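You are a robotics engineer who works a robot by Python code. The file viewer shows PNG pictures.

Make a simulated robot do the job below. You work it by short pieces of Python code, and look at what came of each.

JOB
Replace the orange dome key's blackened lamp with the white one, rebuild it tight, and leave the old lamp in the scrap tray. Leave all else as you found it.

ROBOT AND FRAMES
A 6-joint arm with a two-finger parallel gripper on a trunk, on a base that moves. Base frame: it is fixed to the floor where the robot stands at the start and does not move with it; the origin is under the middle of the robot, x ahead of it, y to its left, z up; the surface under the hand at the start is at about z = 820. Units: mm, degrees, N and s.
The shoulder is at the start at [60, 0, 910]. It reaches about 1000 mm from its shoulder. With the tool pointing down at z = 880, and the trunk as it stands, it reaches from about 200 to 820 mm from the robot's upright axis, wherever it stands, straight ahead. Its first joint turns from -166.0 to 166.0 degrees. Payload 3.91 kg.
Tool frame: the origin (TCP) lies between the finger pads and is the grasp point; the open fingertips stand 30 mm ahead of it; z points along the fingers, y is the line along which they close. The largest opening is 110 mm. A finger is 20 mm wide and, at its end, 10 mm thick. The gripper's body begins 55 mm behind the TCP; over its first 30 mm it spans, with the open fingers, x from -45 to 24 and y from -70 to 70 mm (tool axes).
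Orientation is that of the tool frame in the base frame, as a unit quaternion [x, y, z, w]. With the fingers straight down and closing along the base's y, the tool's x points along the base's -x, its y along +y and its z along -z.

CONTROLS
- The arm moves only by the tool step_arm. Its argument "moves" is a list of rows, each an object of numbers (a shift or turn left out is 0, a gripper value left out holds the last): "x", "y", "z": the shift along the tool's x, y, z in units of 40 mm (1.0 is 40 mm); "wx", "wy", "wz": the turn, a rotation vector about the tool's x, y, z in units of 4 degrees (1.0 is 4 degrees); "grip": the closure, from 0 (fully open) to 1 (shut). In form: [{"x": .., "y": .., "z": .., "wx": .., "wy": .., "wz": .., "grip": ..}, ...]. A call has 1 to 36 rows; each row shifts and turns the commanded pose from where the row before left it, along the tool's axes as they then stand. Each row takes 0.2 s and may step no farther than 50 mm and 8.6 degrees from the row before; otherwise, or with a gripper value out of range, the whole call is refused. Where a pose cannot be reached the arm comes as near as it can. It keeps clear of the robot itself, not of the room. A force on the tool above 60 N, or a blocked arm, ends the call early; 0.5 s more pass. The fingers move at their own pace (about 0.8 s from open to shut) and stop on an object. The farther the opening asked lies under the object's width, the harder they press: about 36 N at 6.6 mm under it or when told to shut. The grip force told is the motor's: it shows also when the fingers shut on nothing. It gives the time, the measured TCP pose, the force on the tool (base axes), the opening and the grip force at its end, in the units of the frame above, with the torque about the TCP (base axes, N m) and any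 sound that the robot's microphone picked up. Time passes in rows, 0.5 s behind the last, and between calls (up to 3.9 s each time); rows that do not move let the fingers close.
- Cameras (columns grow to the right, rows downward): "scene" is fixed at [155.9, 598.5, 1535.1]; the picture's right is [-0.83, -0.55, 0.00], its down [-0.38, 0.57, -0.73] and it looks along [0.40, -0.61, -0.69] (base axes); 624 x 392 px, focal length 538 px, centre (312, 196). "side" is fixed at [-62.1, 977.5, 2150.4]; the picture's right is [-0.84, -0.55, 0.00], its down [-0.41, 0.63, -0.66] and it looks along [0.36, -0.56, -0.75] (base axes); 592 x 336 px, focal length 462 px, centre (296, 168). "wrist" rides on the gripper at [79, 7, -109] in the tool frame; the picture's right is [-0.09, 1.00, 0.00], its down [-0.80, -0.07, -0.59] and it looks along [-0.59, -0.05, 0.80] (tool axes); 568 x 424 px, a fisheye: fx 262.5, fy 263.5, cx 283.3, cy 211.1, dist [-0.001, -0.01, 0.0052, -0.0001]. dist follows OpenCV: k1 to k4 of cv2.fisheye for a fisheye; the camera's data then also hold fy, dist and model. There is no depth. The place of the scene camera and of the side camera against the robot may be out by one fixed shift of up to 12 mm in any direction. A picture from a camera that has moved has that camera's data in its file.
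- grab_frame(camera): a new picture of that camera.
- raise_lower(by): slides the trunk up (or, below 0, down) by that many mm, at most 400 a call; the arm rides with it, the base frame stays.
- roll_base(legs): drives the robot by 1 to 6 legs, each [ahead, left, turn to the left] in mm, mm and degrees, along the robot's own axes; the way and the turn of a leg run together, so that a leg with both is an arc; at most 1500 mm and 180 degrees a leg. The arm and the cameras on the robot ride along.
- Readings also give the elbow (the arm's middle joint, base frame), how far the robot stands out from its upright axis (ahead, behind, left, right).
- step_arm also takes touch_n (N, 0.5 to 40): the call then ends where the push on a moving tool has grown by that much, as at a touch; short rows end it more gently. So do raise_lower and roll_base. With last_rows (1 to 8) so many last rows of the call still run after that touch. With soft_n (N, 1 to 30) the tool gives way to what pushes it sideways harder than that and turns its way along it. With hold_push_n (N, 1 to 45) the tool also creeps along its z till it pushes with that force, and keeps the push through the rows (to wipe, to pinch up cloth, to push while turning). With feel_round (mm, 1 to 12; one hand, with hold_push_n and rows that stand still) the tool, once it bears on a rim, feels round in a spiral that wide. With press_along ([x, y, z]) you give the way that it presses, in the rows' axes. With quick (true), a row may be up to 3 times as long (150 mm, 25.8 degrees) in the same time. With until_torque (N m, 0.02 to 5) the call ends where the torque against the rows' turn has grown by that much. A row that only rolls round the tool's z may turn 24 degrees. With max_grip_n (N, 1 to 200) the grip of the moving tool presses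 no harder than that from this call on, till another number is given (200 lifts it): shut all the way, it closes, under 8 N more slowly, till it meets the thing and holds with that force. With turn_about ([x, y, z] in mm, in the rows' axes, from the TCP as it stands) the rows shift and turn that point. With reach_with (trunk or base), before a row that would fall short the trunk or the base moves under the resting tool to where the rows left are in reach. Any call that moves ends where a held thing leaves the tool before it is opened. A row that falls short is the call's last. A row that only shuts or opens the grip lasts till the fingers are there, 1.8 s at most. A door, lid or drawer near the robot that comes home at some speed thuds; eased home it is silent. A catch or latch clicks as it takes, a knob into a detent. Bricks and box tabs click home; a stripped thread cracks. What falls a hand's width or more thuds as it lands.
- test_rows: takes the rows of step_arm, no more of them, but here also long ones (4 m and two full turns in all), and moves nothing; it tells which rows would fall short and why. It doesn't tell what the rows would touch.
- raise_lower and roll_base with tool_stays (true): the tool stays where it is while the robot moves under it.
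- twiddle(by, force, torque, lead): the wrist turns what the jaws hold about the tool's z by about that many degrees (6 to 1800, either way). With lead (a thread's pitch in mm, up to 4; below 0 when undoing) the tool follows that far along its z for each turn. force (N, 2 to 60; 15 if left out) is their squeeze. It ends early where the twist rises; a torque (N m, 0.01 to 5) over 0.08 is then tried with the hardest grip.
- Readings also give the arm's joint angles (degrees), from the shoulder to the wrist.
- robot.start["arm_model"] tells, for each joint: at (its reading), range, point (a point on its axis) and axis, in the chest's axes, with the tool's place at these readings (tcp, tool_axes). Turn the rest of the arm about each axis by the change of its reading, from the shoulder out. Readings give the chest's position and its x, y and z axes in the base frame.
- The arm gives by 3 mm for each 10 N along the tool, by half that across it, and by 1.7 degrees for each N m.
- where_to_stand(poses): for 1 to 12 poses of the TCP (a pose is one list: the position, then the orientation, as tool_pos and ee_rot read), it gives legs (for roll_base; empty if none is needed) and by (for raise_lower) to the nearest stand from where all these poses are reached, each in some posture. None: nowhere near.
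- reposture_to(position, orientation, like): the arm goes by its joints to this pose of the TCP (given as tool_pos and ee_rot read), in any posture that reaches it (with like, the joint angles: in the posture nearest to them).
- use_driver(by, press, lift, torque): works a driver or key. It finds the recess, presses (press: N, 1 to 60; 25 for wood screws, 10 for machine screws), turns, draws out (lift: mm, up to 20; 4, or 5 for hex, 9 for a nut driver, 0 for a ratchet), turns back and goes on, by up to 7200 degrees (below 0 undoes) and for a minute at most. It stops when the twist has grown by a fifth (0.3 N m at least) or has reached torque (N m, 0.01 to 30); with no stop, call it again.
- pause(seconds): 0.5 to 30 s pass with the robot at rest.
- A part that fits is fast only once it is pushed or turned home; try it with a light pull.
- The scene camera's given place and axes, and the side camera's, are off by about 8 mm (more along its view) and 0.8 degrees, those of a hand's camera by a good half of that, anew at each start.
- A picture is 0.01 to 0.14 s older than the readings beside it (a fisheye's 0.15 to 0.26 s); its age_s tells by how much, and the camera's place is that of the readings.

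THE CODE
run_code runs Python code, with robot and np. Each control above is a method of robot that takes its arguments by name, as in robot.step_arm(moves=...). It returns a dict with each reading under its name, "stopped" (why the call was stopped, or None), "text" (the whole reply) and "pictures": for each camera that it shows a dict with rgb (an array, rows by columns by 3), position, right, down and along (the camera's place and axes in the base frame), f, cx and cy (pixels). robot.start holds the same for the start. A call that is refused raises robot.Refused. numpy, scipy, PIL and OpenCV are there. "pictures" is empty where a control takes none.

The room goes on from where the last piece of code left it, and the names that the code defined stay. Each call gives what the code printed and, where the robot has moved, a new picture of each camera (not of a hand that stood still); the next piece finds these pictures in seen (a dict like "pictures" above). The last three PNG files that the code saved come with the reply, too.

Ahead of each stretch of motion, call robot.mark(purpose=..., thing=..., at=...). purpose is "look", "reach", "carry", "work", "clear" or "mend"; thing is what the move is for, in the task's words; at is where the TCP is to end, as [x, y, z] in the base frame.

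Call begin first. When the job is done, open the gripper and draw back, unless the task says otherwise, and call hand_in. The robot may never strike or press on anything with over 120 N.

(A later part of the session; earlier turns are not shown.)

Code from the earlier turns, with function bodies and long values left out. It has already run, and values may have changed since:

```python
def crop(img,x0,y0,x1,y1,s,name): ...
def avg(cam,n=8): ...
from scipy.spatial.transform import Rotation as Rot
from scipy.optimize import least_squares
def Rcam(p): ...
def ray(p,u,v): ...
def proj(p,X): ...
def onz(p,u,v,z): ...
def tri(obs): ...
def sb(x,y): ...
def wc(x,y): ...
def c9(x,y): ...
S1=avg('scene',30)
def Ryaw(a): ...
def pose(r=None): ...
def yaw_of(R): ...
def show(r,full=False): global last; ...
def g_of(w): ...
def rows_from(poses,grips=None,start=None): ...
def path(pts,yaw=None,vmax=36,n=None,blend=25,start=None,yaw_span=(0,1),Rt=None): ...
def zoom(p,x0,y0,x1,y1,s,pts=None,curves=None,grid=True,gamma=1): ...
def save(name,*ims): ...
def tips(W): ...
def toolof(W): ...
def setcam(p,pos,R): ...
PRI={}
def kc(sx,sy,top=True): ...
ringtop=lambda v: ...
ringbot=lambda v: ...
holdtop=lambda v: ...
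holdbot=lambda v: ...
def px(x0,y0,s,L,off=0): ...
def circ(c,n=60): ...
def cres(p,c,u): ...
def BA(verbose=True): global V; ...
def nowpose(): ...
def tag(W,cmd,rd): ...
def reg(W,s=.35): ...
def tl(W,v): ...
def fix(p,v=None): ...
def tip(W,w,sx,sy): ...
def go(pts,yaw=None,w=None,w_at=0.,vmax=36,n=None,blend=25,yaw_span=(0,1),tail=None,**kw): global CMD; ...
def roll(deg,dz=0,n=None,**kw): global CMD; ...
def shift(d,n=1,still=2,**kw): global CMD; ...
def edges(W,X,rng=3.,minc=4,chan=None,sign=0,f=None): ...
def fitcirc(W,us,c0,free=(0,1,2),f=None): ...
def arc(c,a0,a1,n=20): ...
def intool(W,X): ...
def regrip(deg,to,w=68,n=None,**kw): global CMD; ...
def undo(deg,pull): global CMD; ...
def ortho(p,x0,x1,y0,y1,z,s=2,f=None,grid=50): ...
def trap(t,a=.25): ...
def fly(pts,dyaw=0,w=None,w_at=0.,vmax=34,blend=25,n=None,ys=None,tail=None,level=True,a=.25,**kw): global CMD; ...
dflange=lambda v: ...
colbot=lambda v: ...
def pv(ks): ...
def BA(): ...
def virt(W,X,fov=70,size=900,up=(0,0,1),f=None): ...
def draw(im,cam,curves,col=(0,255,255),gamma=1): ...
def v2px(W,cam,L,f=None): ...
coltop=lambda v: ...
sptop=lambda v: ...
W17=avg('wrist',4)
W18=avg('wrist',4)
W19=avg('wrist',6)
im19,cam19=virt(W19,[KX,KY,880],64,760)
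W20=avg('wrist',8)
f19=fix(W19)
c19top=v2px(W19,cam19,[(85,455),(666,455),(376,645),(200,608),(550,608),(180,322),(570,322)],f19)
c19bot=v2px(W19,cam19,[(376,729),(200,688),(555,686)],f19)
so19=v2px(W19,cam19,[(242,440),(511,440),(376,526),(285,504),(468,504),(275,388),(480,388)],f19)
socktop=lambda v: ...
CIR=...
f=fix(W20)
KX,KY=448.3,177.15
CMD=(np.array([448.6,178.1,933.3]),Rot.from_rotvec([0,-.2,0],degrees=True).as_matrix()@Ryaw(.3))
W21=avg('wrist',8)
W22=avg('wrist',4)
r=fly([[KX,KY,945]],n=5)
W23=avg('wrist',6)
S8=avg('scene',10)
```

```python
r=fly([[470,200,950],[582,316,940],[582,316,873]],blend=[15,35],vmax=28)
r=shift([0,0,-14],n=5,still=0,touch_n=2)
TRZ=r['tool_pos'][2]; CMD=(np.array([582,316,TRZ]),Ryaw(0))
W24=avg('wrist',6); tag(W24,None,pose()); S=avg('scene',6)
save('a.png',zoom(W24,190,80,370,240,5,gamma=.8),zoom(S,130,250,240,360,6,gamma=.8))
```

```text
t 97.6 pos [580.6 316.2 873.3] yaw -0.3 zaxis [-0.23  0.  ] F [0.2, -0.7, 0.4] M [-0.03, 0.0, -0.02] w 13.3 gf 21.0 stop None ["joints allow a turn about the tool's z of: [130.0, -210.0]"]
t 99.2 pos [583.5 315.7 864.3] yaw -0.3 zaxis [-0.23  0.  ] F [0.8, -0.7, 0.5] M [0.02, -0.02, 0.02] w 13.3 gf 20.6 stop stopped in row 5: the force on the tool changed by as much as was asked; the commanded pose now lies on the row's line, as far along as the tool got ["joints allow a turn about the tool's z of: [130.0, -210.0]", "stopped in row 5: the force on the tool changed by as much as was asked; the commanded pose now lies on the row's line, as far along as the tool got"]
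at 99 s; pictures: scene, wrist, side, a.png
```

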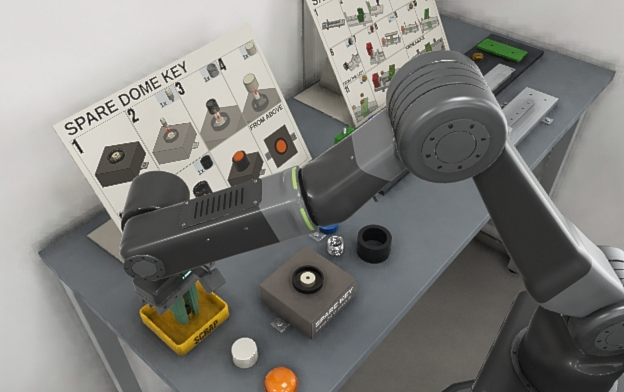

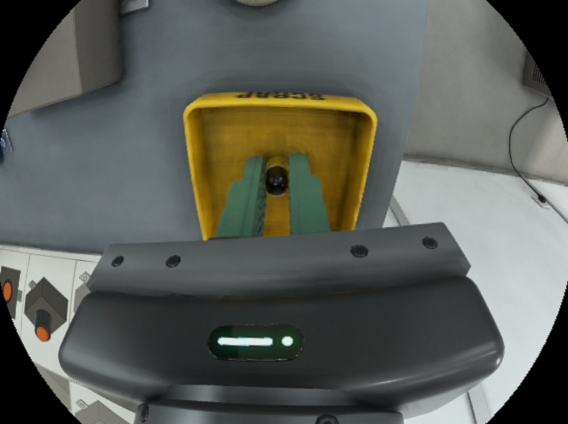

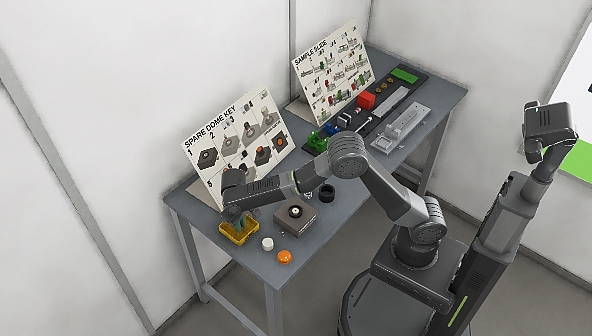

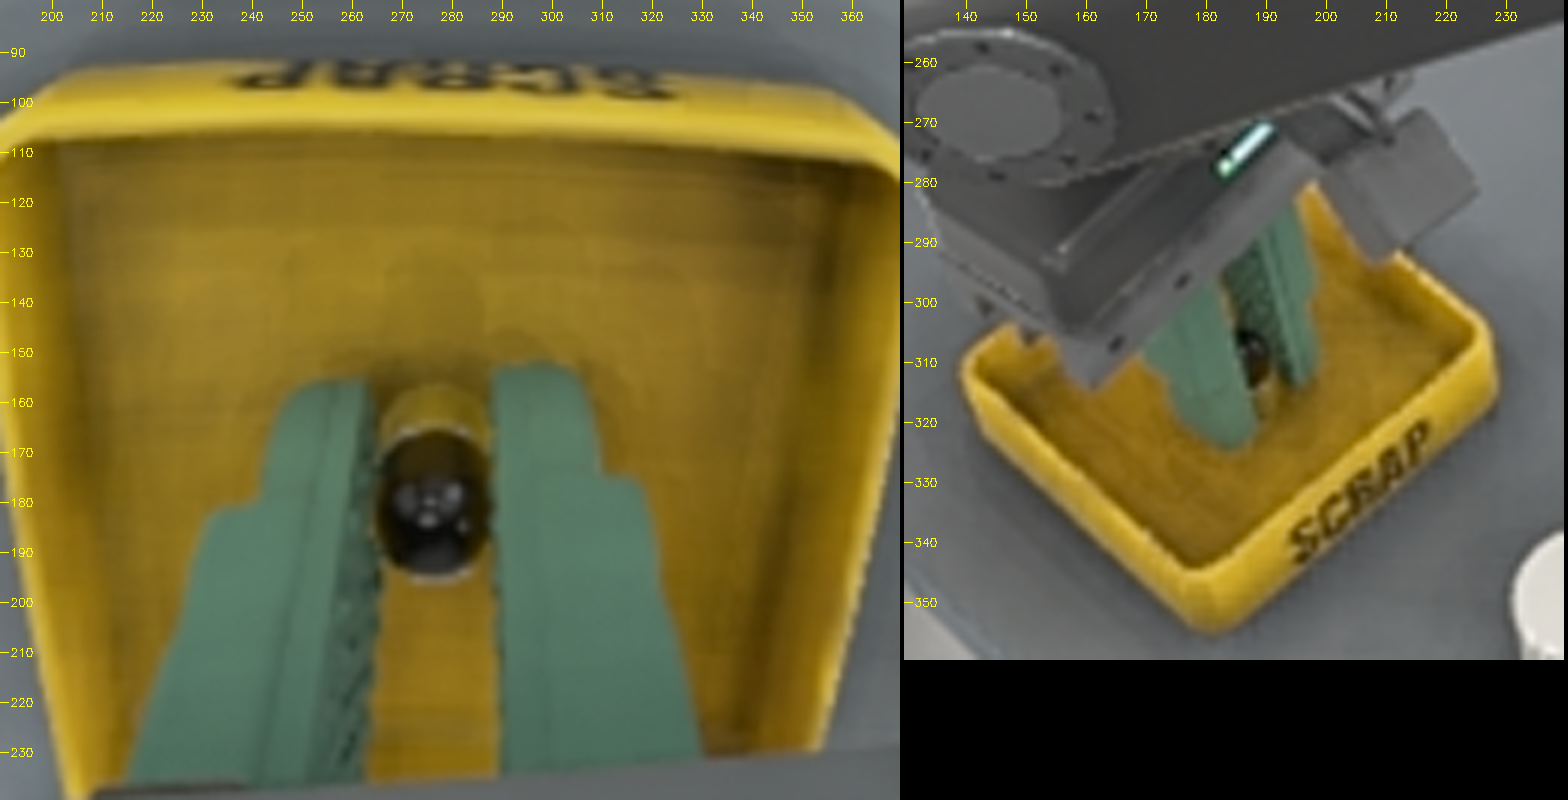

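```python
HX,HY=508.1,23.4
robot.mark(purpose='clear',thing="the blackened lamp in the scrap tray",at=[582,316,900])
r=robot.step_arm(moves=[dict(grip=g_of(28))]); show(r)
robot.mark(purpose='reach',thing="the white lamp",at=[HX,HY,894])
r=fly([[582,316,925],[HX,HY,925],[HX,HY,894]],blend=[30,25],tail=[{},{}])
W25=avg('wrist',8); tag(W25,None,pose()); S9=avg('scene',6)
f=fix(W25)
save('a.png',zoom(W25,220,100,340,200,8,curves=[proj(f,circ(holdtop(V)))],gamma=.8)); save('b.png',zoom(S9,130,260,240,360,7,gamma=.8))
```

```text
t 100.0 pos [581.3 314.3 863.1] yaw -0.3 zaxis [-0.23  0.  ] F [0.0, 0.6, 0.4] M [-0.02, 0.02, 0.01] w 28.0 gf 0.1 stop None ['mean force: [0.25, 0.15, 0.1]', "joints allow a turn about the tool's z of: [130.0, -210.0]"]
t 104.2 pos [506.9  23.2 891.7] yaw -0.2 zaxis [-0.23  0.  ] F [0.6, 0.3, 0.3] M [-0.02, -0.01, -0.01] w 28.0 gf 0.2 stop None ['mean force: [0.14, 0.06, -0.23]', "joints allow a turn about the tool's z of: [160.0, -180.0]"]
at 104 s; pictures: scene, wrist, side, a.png, b.png
```

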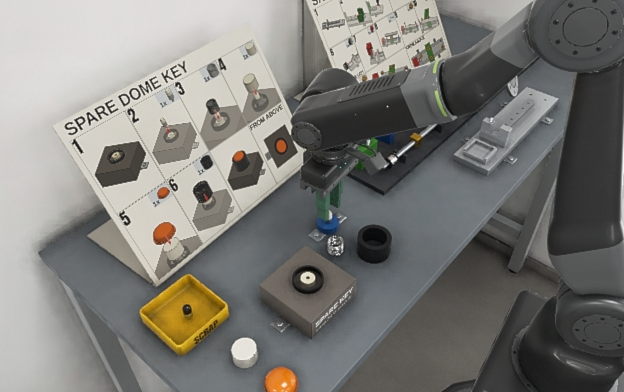

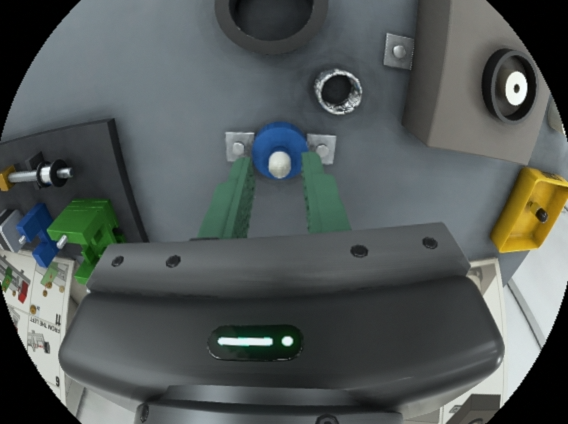

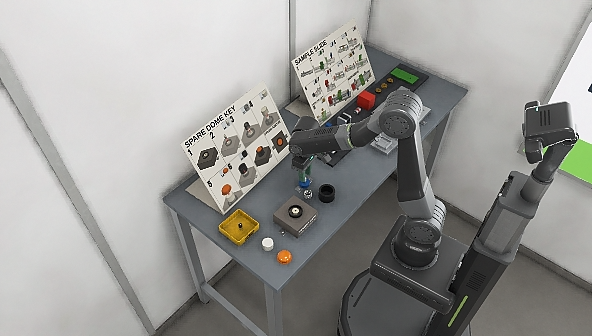

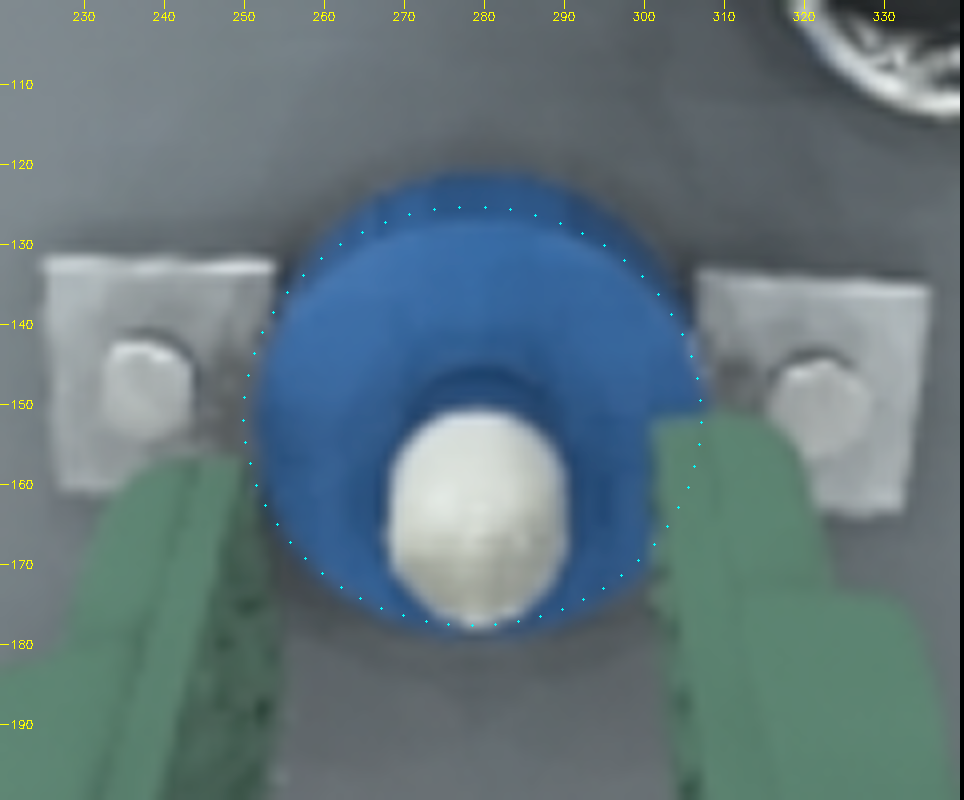

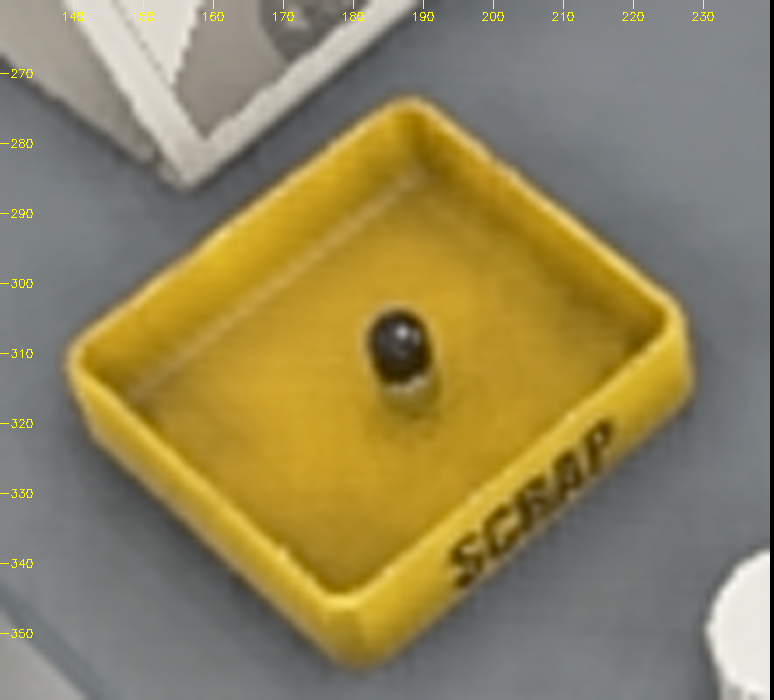

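```python
reg(W25,.7)
CIR+=[(W25,holdtop,px(220,100,8,[(256,420),(480,218),(480,641),(320,278),(645,280),(330,580),(630,585),(700,370)]),.5),(W25,holdbot,px(220,100,8,[(485,170),(370,203),(600,203)]),.6)]
im25,cam25=virt(W25,[KX,KY,873.6],64,640)
save('a.png',draw(im25,cam25,[circ(colbot(V)),circ(coltop(V)),circ(socktop(V))],gamma=.7))
s=BA(); print(tl(W25,V)[0])
f=fix(W25)
save('b.png',zoom(W25,220,100,340,200,8,curves=[proj(f,circ(c)) for c in (holdtop(V),(V['hx'],V['hy'],V['hz'],6.7),(V['hx'],V['hy'],V['hz']+9.7,6.8),(V['hx'],V['hy'],V['hz']+20,6.8))],gamma=.8))
```

```text
wx -8.29±0.53, sx -6.95±4.91, wy 2.80±0.36, sy 11.02±4.17, wz -1.50±0.75, sz 5.58±5.62, wa -0.17±0.09, sa -0.02±0.35, wb 0.24±0.14, sb -0.39±0.40, wc 0.25±0.10, sc -0.03±0.25, kx 448.30±0.23, ky 177.16±0.24, kyaw -7.32±0.14, ka 54.06±0.16, kz 864.22±0.74, tz 820.46±0.83, rr 29.05±0.16, rz 901.78±0.84, hx 508.28±0.36, hy 23.53±0.35, hr 19.87±0.11, hz 833.79±0.78, tipz 30.03±0.48, tipx 9.54±0.16, gap 1.57±0.52, dx 447.93±0.59, dy 176.80±0.39, dz 894.83±1.32, dr 24.89±0.26, cr 24.51±0.11, cz 873.73±0.75, spx 448.00±0.39, spy 177.32±0.37, spz 886.44±0.81, spr 14.22±0.17, soz 873.59±0.76, sor 11.43±0.10
rms 0.5632310225152777
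[505.96  22.61 891.43]
at 104 s; pictures: a.png, b.png
```

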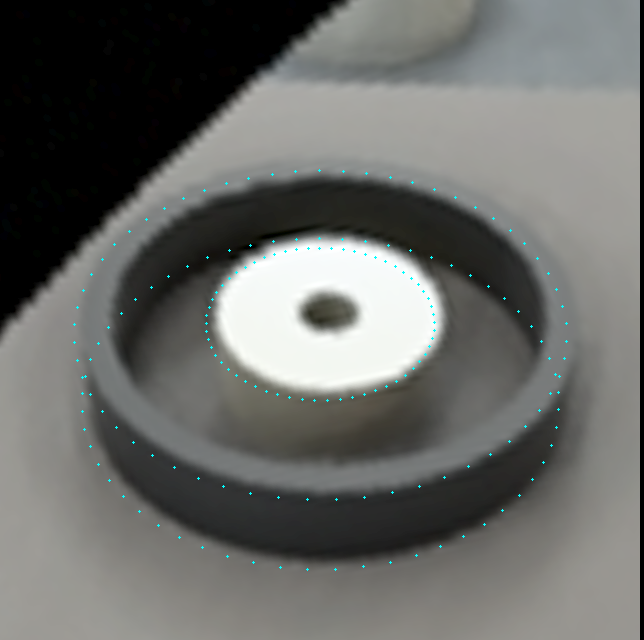

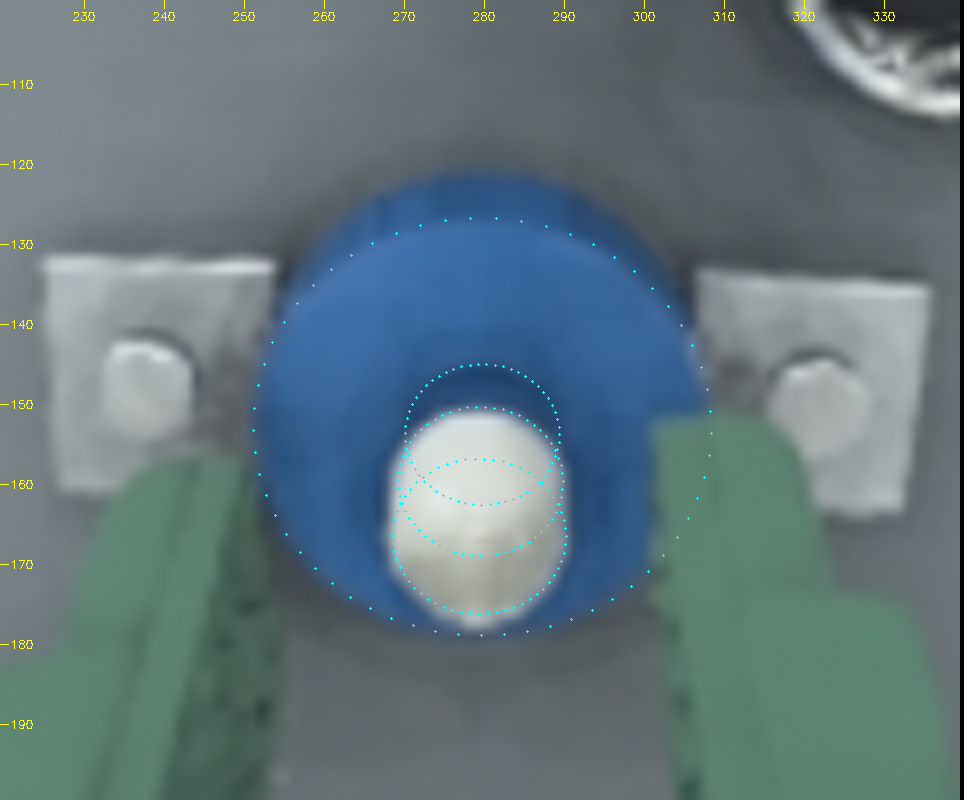

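```python
HX,HY=508.3,23.5
CMD=(np.array([506.1,22.7,891.5]),Rot.from_rotvec([0,.1,0],degrees=True).as_matrix()@Ryaw(-.2))
robot.mark(purpose='reach',thing="the white lamp",at=[HX,HY,866.6])
r=fly([[HX,HY,866.6]],dyaw=.2,n=4,w=22,tail=[{}])
W26=avg('wrist',8); tag(W26,None,pose())
f=fix(W26)
e=edges(W26,arc(holdtop(V),125,235,14),rng=2.5,minc=3); e2=edges(W26,arc(holdbot(V),145,215,10),rng=2.5,minc=3)
print(len(e),len(e2),fitcirc(W26,e,holdtop(V),(0,1)),fitcirc(W26,e2,holdbot(V),(0,1)),W26['tool'][0])
save('b.png',zoom(W26,220,110,340,210,8,curves=[proj(f,circ(c)) for c in (holdtop(V),(V['hx'],V['hy'],V['hz']+9.7,6.8),(V['hx'],V['hy'],V['hz']+20,6.8))],pts=list(e)+list(e2),gamma=.8))
```

```text
t 105.8 pos [508.9  22.8 866.8] yaw -0.3 zaxis [0.11 0.11] F [0.1, 0.1, 0.3] M [0.01, 0.01, 0.01] w 22.1 gf 0.1 stop None ["joints allow a turn about the tool's z of: [160.0, -180.0]"]
7 10 (array([509.22,  22.8 , 833.79,  19.87]), np.float64(1.4600485628265951)) (array([509.19,  22.37, 820.46,  19.87]), np.float64(0.1370414714216003)) [508.77  22.9  866.69]
at 106 s; pictures: scene, wrist, side, b.png
```

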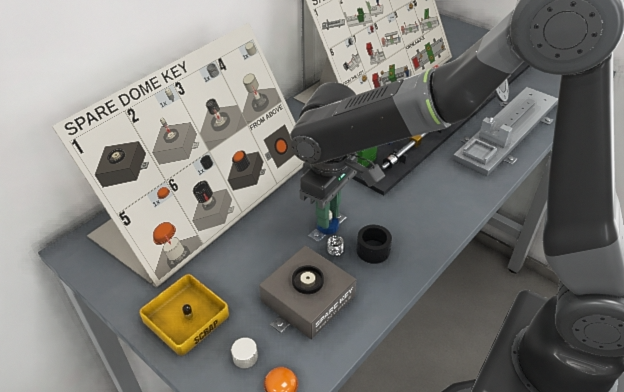

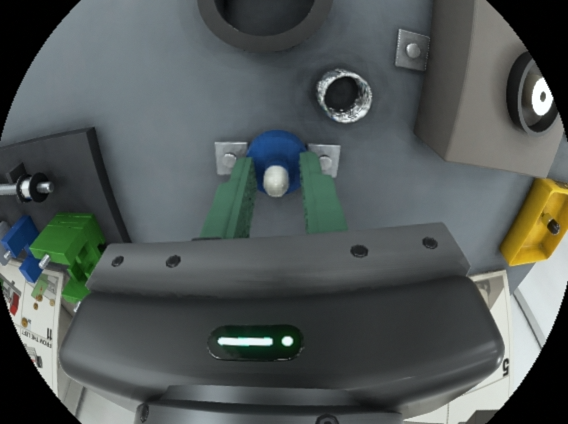

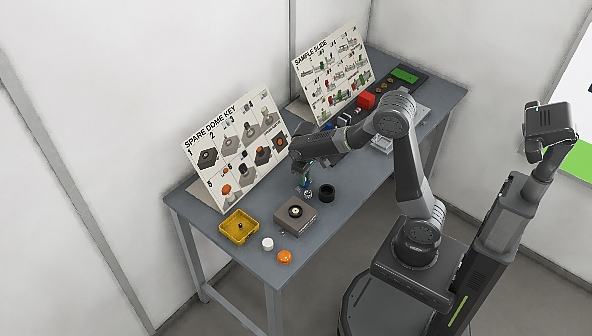

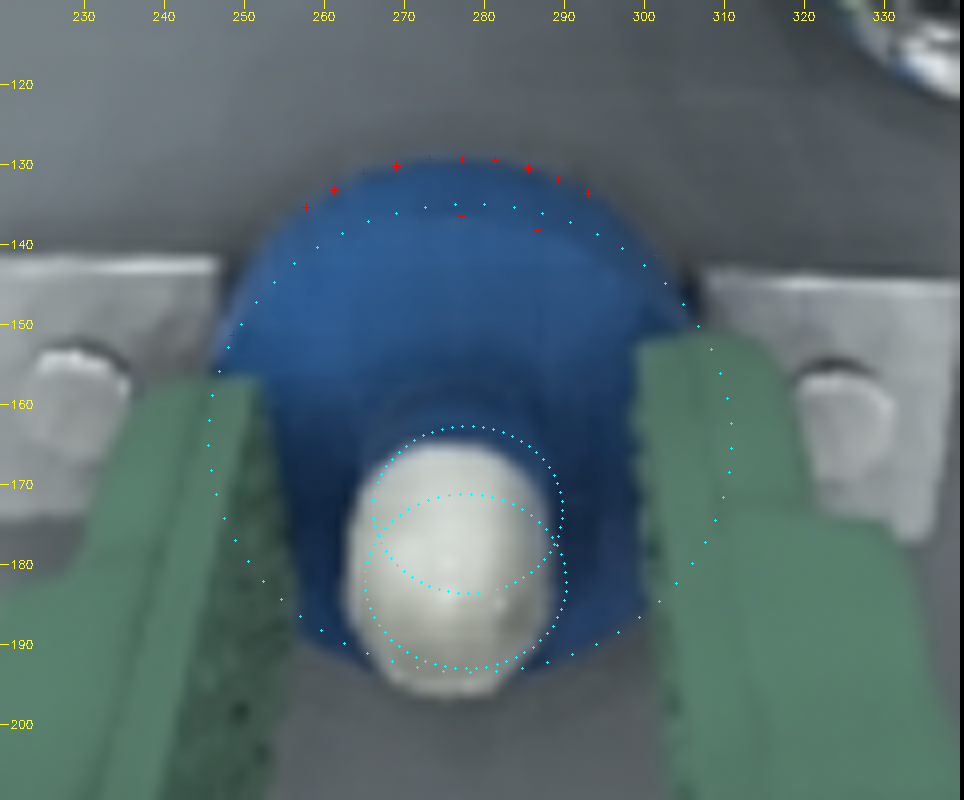

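```python
r=robot.step_arm(moves=[dict(grip=1.0)],max_grip_n=20); show(r)
W27=avg('wrist',6); tag(W27,None,pose())
robot.mark(purpose='work',thing="draw the white lamp out of its holder",at=[HX,HY,884])
r=shift([0,0,16],n=5,still=0)
robot.mark(purpose='carry',thing="the white lamp, to the key's socket",at=[KX,KY,921])
if 11<r['width']<16:
    CMD=(np.array([507.9,23.8,CMD[0][2]]),CMD[1])
    r=fly([[507.9,23.8,940],[KX,KY,940],[KX,KY,922]],blend=[25,16],vmax=26,tail=[{},{}])
W28=avg('wrist',8); tag(W28,None,pose())
f=fix(W28)
save('a.png',zoom(W27,230,110,330,210,7,gamma=.8),zoom(W28,230,110,330,210,7,curves=[proj(f,circ(c)) for c in (coltop(V),socktop(V))],gamma=.7))
```

```text
t 106.9 pos [508.8  23.1 866.9] yaw 0.1 zaxis [-0.    0.11] F [0.7, -0.3, -0.2] M [-0.03, -0.03, 0.0] w 12.9 gf 20.8 stop None ['mean force: [-0.12, -0.4, 0.0]', "joints allow a turn about the tool's z of: [160.0, -180.0]"]
t 108.2 pos [508.5  24.  881.9] yaw 0.1 zaxis [-0.    0.11] F [0.6, -0.1, -0.7] M [-0.02, -0.05, 0.0] w 12.9 gf 20.8 stop None ["joints allow a turn about the tool's z of: [160.0, -180.0]"]
t 111.0 pos [447.5 177.3 923.6] yaw 0.1 zaxis [-0.11  0.11] F [0.7, -0.3, 0.3] M [0.02, -0.02, -0.03] w 12.9 gf 20.9 stop None ['mean force: [0.16, -0.4, -0.3]', "joints allow a turn about the tool's z of: [140.0, -200.0]"]
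at 111 s; pictures: scene, wrist, side, a.png
```

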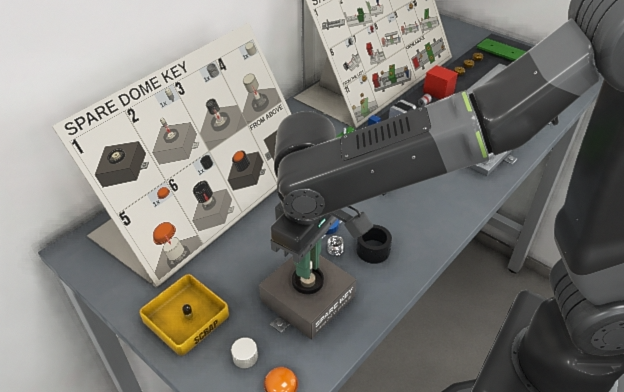

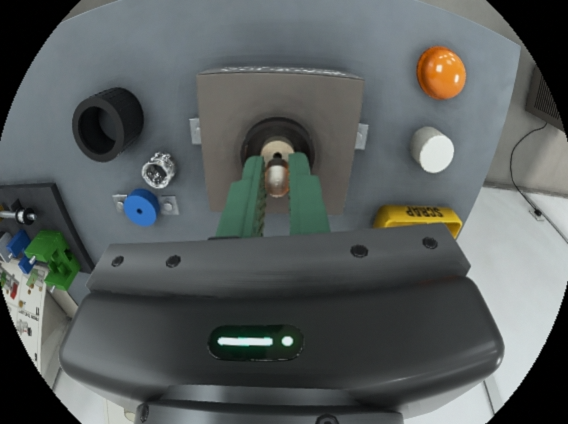

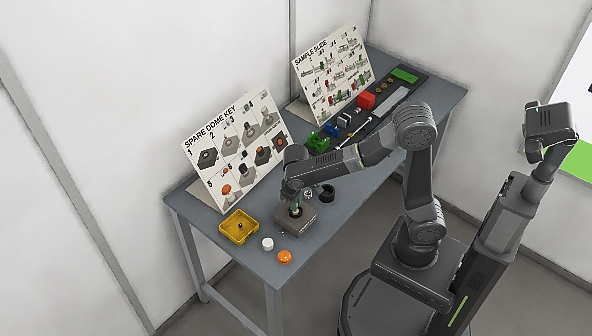

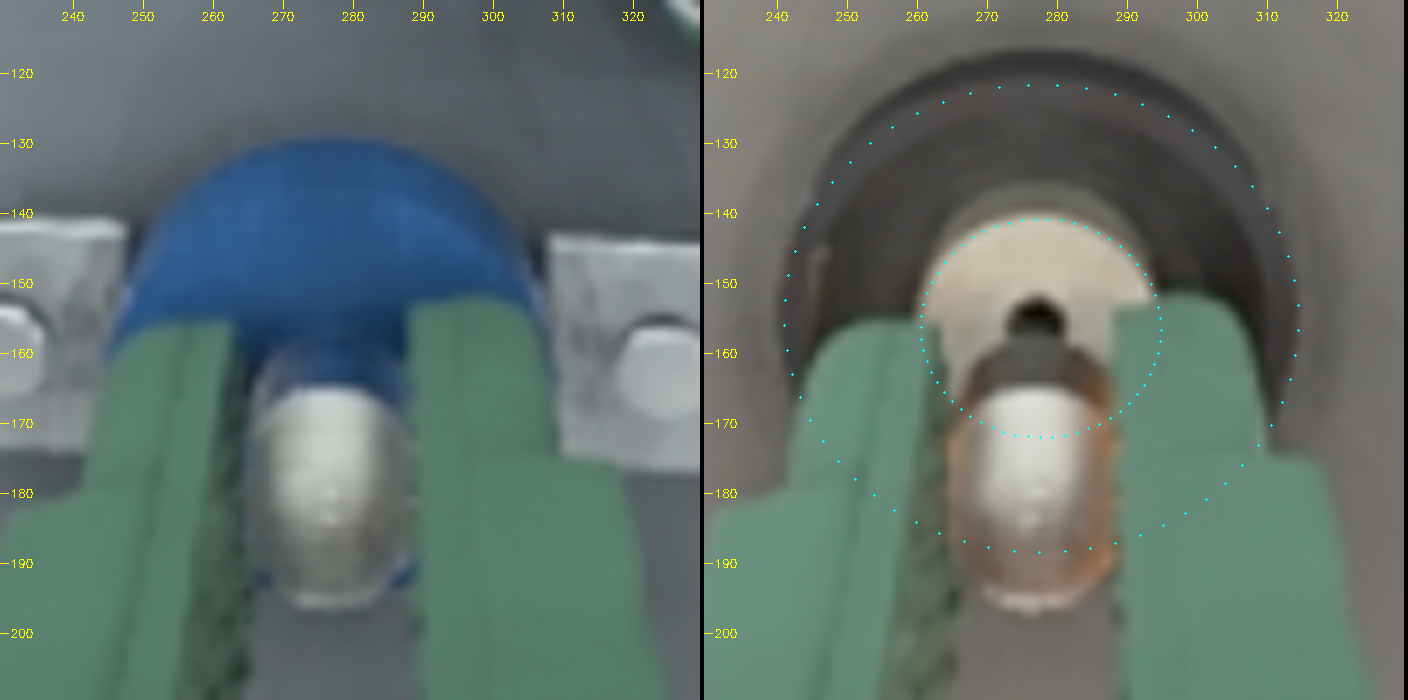

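```python
def locate(W,arcs,sz=.6,sxy=1.5,iters=2,rng=2.5,minc=4):
    t0,R=W['tool']; W2=dict(W); W2['id']=None; d=np.zeros(3)
    for it in range(iters):
        W2['tool']=(t0+d,R); f=fix(W2)
        E=[(c,edges(W,arc(c,a0,a1,n),rng=rng if it==0 else 1.5,minc=minc,f=f)) for c,a0,a1,n in arcs]
        def res(x):
            W2['tool']=(t0+x,R); f=fix(W2)
            return np.r_[[cres(f,c,u)/.5 for c,e in E for u in e],x[0]/sxy,x[1]/sxy,x[2]/sz]
        s=least_squares(res,d,loss='soft_l1'); d=s.x
    W2['tool']=(t0+d,R)
    return t0+d,np.sqrt(np.mean(s.fun[:-3]**2))*.5,E,W2
ims=[]
for nm,W in (('W20',W20),('W21',W21),('W22',W22),('W23',W23),('W28',W28)):
    a=35 if nm in('W21','W22') else 70
    t,rm,E,Wl=locate(W,[(colbot(V),115,245,20),(coltop(V),85,105,4),(coltop(V),255,275,4),(socktop(V),180-a,180+a,14)])
    print(nm,W['tool'][0],t,round(rm,2),[len(e) for c,e in E])
    if nm in('W21','W28'): ims.append(zoom(W,230,110,330,210,7,pts=[u for c,e in E for u in e],curves=[proj(fix(Wl),circ(c)) for c in (colbot(V),socktop(V))],gamma=.7))
save('a.png',*ims)
```

```text
W20 [449.22 178.58 933.36] [448.84 178.35 932.33] 0.32 [20, 4, 4, 14]
W21 [448.39 176.98 905.87] [449.18 177.19 903.88] 0.28 [20, 4, 4, 13]
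W22 [448.11 177.21 910.63] [448.58 176.93 908.67] 0.3 [20, 4, 3, 13]
W23 [445.69 176.07 944.8 ] [447.53 176.76 942.51] 0.28 [20, 4, 4, 14]
W28 [447.34 177.3  923.49] [448.57 177.49 921.54] 0.22 [20, 4, 4, 14]
at 111 s; pictures: a.png
```

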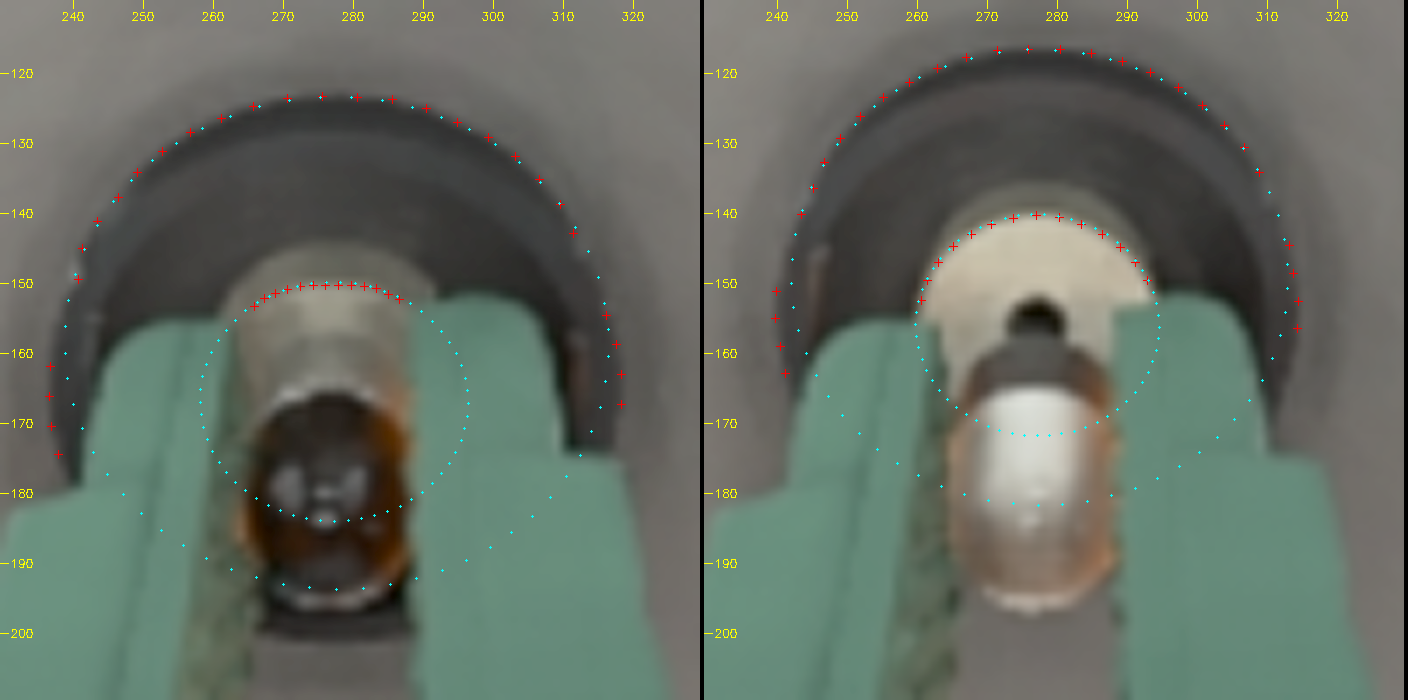

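```python
CMD=(np.array([448.0,177.5,923.5]),CMD[1])
robot.mark(purpose='work',thing="push the white lamp into the socket",at=[KX,KY,906])
t=CMD[1].T@np.array([.25,-.35,-5])/40
r=robot.step_arm(moves=[dict(x=t[0],y=t[1],z=t[2])]+[dict(z=2.5/40)]*6,touch_n=4); show(r)
W29=avg('wrist',6); tag(W29,None,pose())
t,rm,E,Wl=locate(W29,[(colbot(V),115,245,20),(coltop(V),85,105,4),(coltop(V),255,275,4),(socktop(V),145,215,14)]); print(t)
save('a.png',zoom(W21,230,110,330,210,7,gamma=.7),zoom(W29,230,110,330,210,7,gamma=.7))
```

```text
t 113.0 pos [447.5 177.7 906.8] yaw -0.1 zaxis [-0.11  0.23] F [-0.9, 3.1, -1.0] M [0.13, 0.01, 0.02] w 12.9 gf 20.9 stop stopped in row 7: the force on the tool changed by as much as was asked; the commanded pose now lies on the row's line, as far along as the tool got ["joints allow a turn about the tool's z of: [140.0, -200.0]", 'heard: snap', "stopped in row 7: the force on the tool changed by as much as was asked; the commanded pose now lies on the row's line, as far along as the tool got"]
[448.33 177.13 905.37]
at 113 s; pictures: scene, wrist, side, a.png
```

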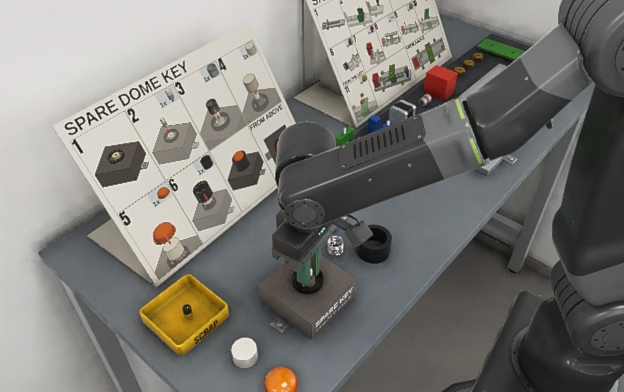

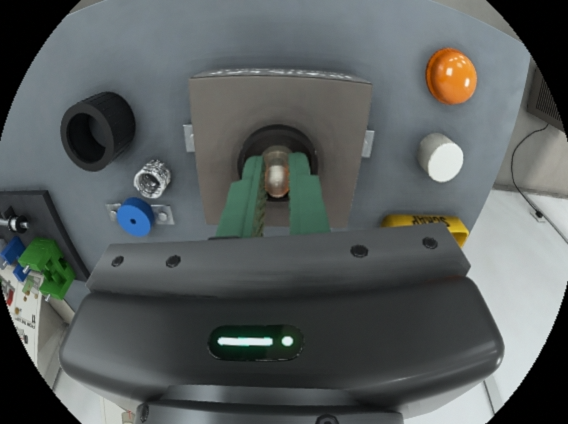

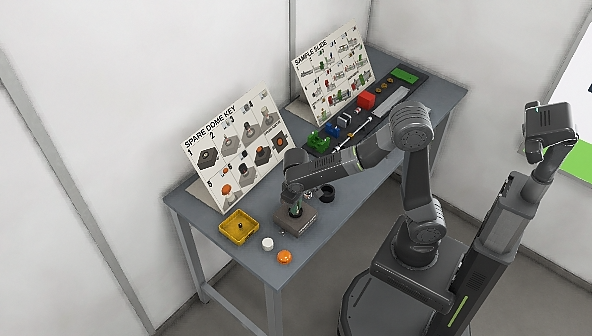

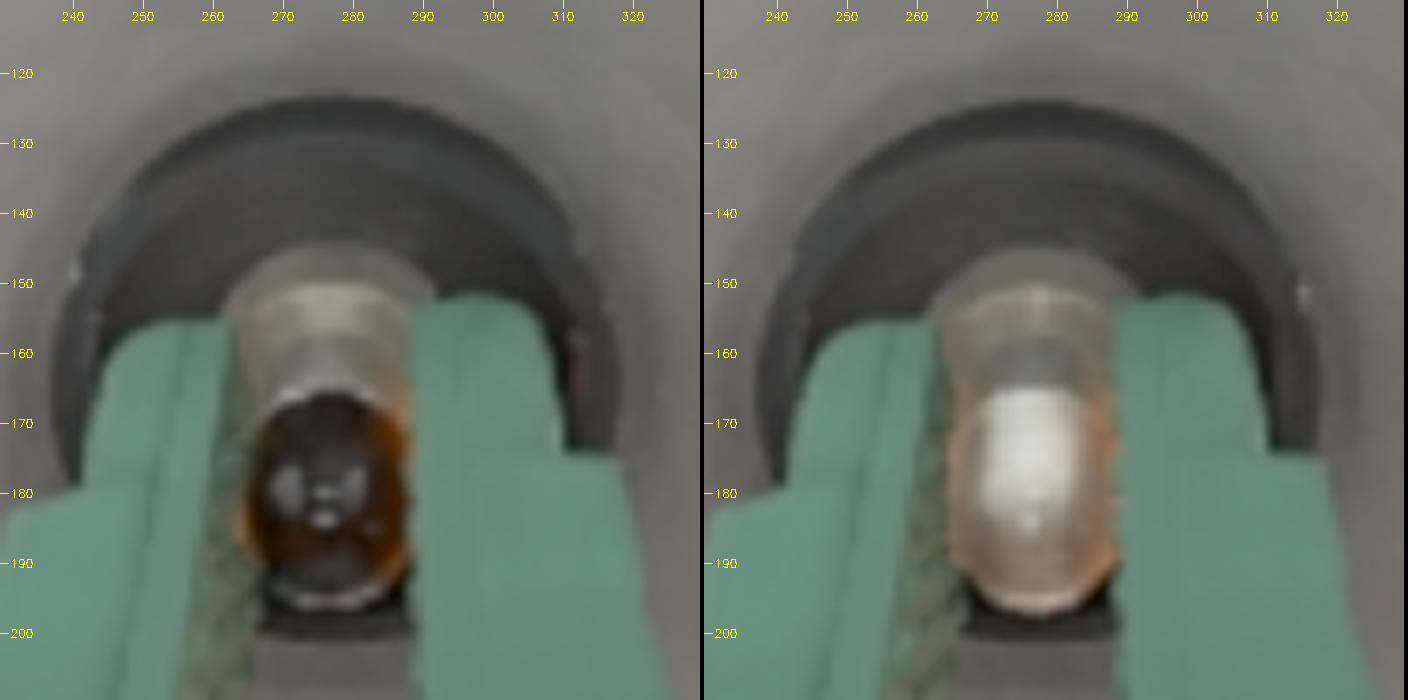

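```python
CMD=(np.array([448.0,177.3,906.8]),Ryaw(0))
r=shift([0,0.3,-3],n=2,still=3)
r=shift([0,0,3.4],n=2,still=3)
```

```text
t 114.1 pos [447.5 177.7 906.8] yaw -0.1 zaxis [0.   0.11] F [-2.9, 0.6, 6.0] M [0.08, 0.07, -0.01] w 12.9 gf 20.8 stop None ['mean force: [-3.46, 1.06, 6.08]', "joints allow a turn about the tool's z of: [140.0, -200.0]"]
t 115.2 pos [447.5 177.7 906.8] yaw -0.1 zaxis [-0.11  0.23] F [-2.1, 2.2, -0.9] M [0.09, -0.02, 0.04] w 12.9 gf 21.0 stop None ['mean force: [-0.86, 2.42, -1.1]', "joints allow a turn about the tool's z of: [140.0, -200.0]"]
at 115 s; pictures: scene, wrist, side
```

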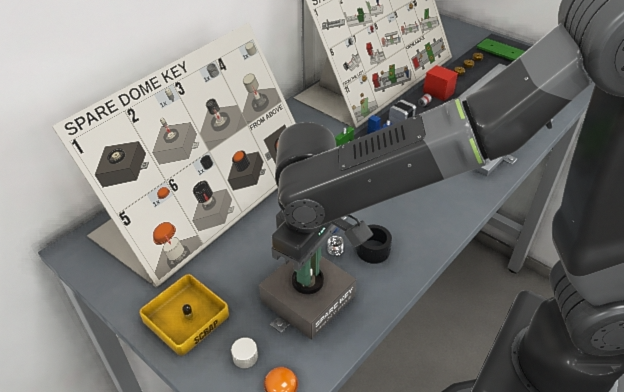

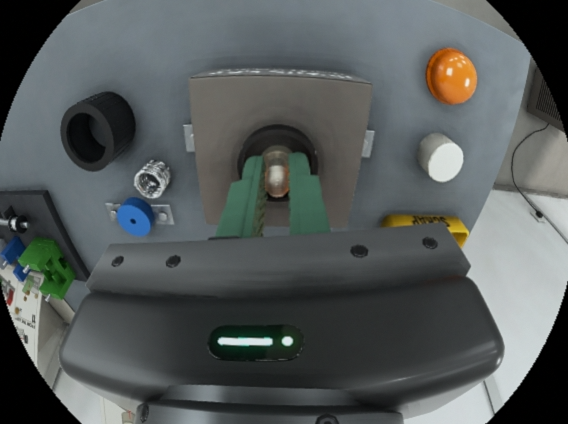

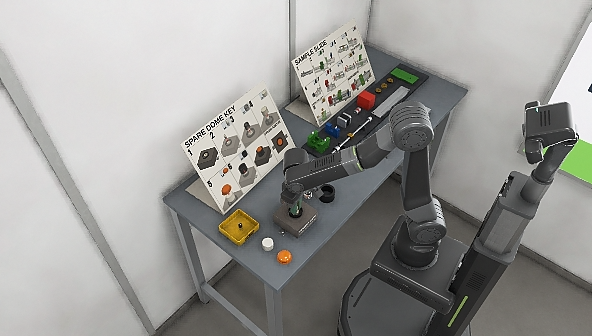

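```python
CMD=(np.array([448.0,177.2,907.2]),Ryaw(0))
robot.mark(purpose='clear',thing="the white lamp",at=[448,177.2,940])
r=robot.step_arm(moves=[dict(grip=g_of(37))]); show(r)
robot.mark(purpose='reach',thing="the spring",at=[465.5,64.9,880])
r=fly([[448,177.2,950],[465.5,64.9,950],[465.5,64.9,880]],blend=[14,34],tail=[{},{}])
W30=avg('wrist',8); tag(W30,None,pose())
f=fix(W30)
im,cam30=virt(W30,[KX,KY,880],64,700)
save('a.png',zoom(W30,230,110,330,210,7,curves=[proj(f,circ((465.5,64.9,842.5,14.2)))],gamma=.8),draw(im,cam30,[circ(colbot(V)),circ(coltop(V)),circ(socktop(V)),np.array([[KX,KY,z] for z in range(860,911,5)])],gamma=.8))
```

```text
t 116.0 pos [448.9 176.3 908.4] yaw 0.1 zaxis [ 0.23 -0.23] F [0.9, -1.1, -1.3] M [0.0, 0.0, -0.02] w 37.0 gf 0.0 stop None ['mean force: [-0.49, 1.13, -0.36]', "joints allow a turn about the tool's z of: [140.0, -200.0]"]
t 118.1 pos [465.9  66.2 880.9] yaw 0.1 zaxis [0.11 0.  ] F [-0.7, 1.0, 0.9] M [0.01, -0.02, 0.0] w 37.0 gf 0.0 stop None ['mean force: [0.23, 0.25, -0.06]', "joints allow a turn about the tool's z of: [150.0, -190.0]"]
at 118 s; pictures: scene, wrist, side, a.png
```

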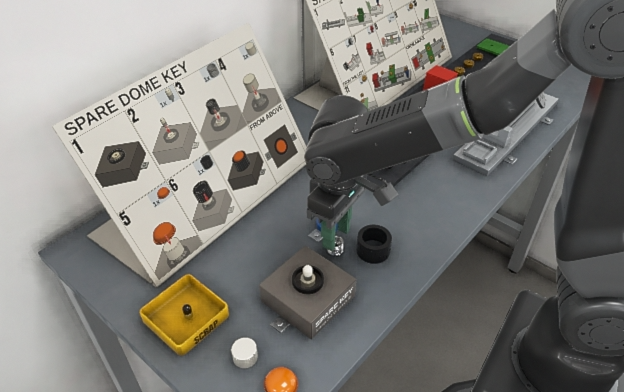

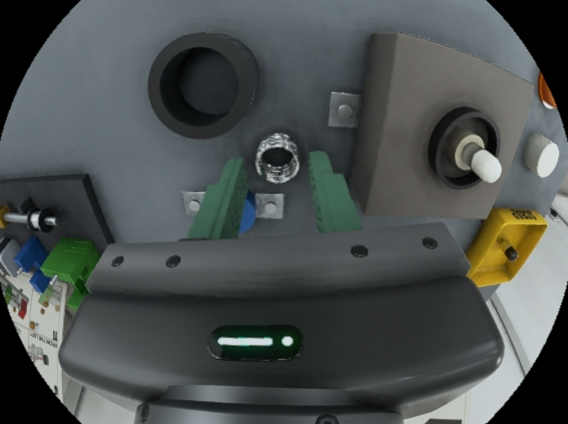

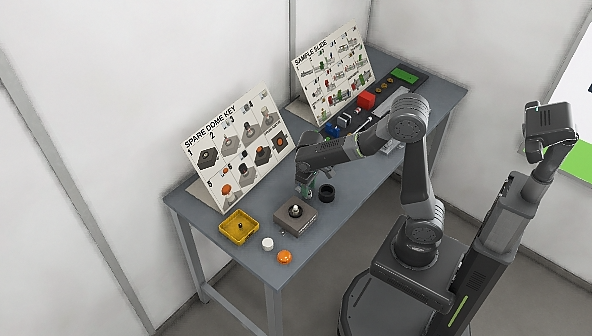

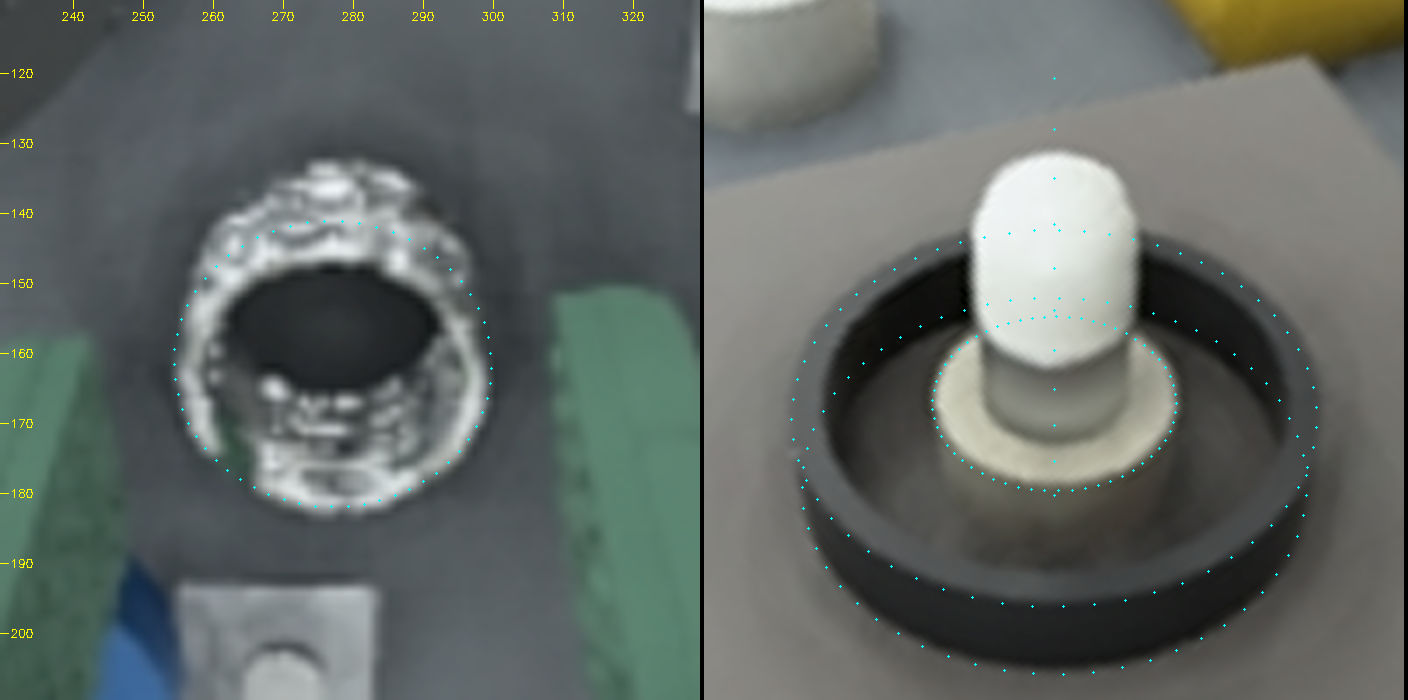

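```python
CMD=(np.array([465.9,66.0,880.8]),Ryaw(0))
r=fly([[466.0,64.9,862.8]],n=3,tail=[{},dict(grip=1.0)],max_grip_n=8)
W31=avg('wrist',6); tag(W31,None,pose())
robot.mark(purpose='carry',thing="the spring, over the lamp",at=[KX,KY,907])
if 25<r['width']<30:
    r=fly([[466,64.9,968],[KX,KY,968],[KX,KY,946]],blend=[35,18],vmax=28,tail=[{},{}])
W32=avg('wrist',8); tag(W32,None,pose())
ARC=[(colbot(V),115,245,20),(coltop(V),85,105,4),(coltop(V),255,275,4)]
for nm,W,ex in (('W17',W17,[]),('W18',W18,[(socktop(V),120,240,14)]),('W32',W32,[(socktop(V),130,230,14)])):
    t,rm,E,Wl=locate(W,(ARC if nm!='W17' else [(colbot(V),125,235,20)])+ex); print(nm,W['tool'][0],t,rm)
save('a.png',zoom(W18,230,100,330,210,7,gamma=.8),zoom(W32,230,100,330,210,7,gamma=.8))
```

```text
t 120.1 pos [466.2  64.4 862.8] yaw 0.1 zaxis [0. 0.] F [-0.5, 0.1, 1.6] M [0.02, -0.02, 0.03] w 27.7 gf 8.9 stop None ['mean force: [0.09, -0.04, 0.23]', "joints allow a turn about the tool's z of: [150.0, -190.0]"]
t 122.8 pos [448.5 174.7 943.6] yaw 0.1 zaxis [0. 0.] F [-0.4, 1.1, -0.3] M [0.0, -0.05, 0.03] w 27.7 gf 9.3 stop None ['mean force: [0.12, -0.1, 0.07]', "joints allow a turn about the tool's z of: [140.0, -200.0]"]
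W17 [447.95 176.96 907.17] [447.5  177.41 907.14] 0.18028299576415
W18 [447.05 177.85 952.15] [447.57 178.41 951.39] 0.3704275970934006
W32 [449.01 174.79 943.4 ] [449.3  175.27 942.36] 0.2748878921432759
at 123 s; pictures: scene, wrist, side, a.png
```

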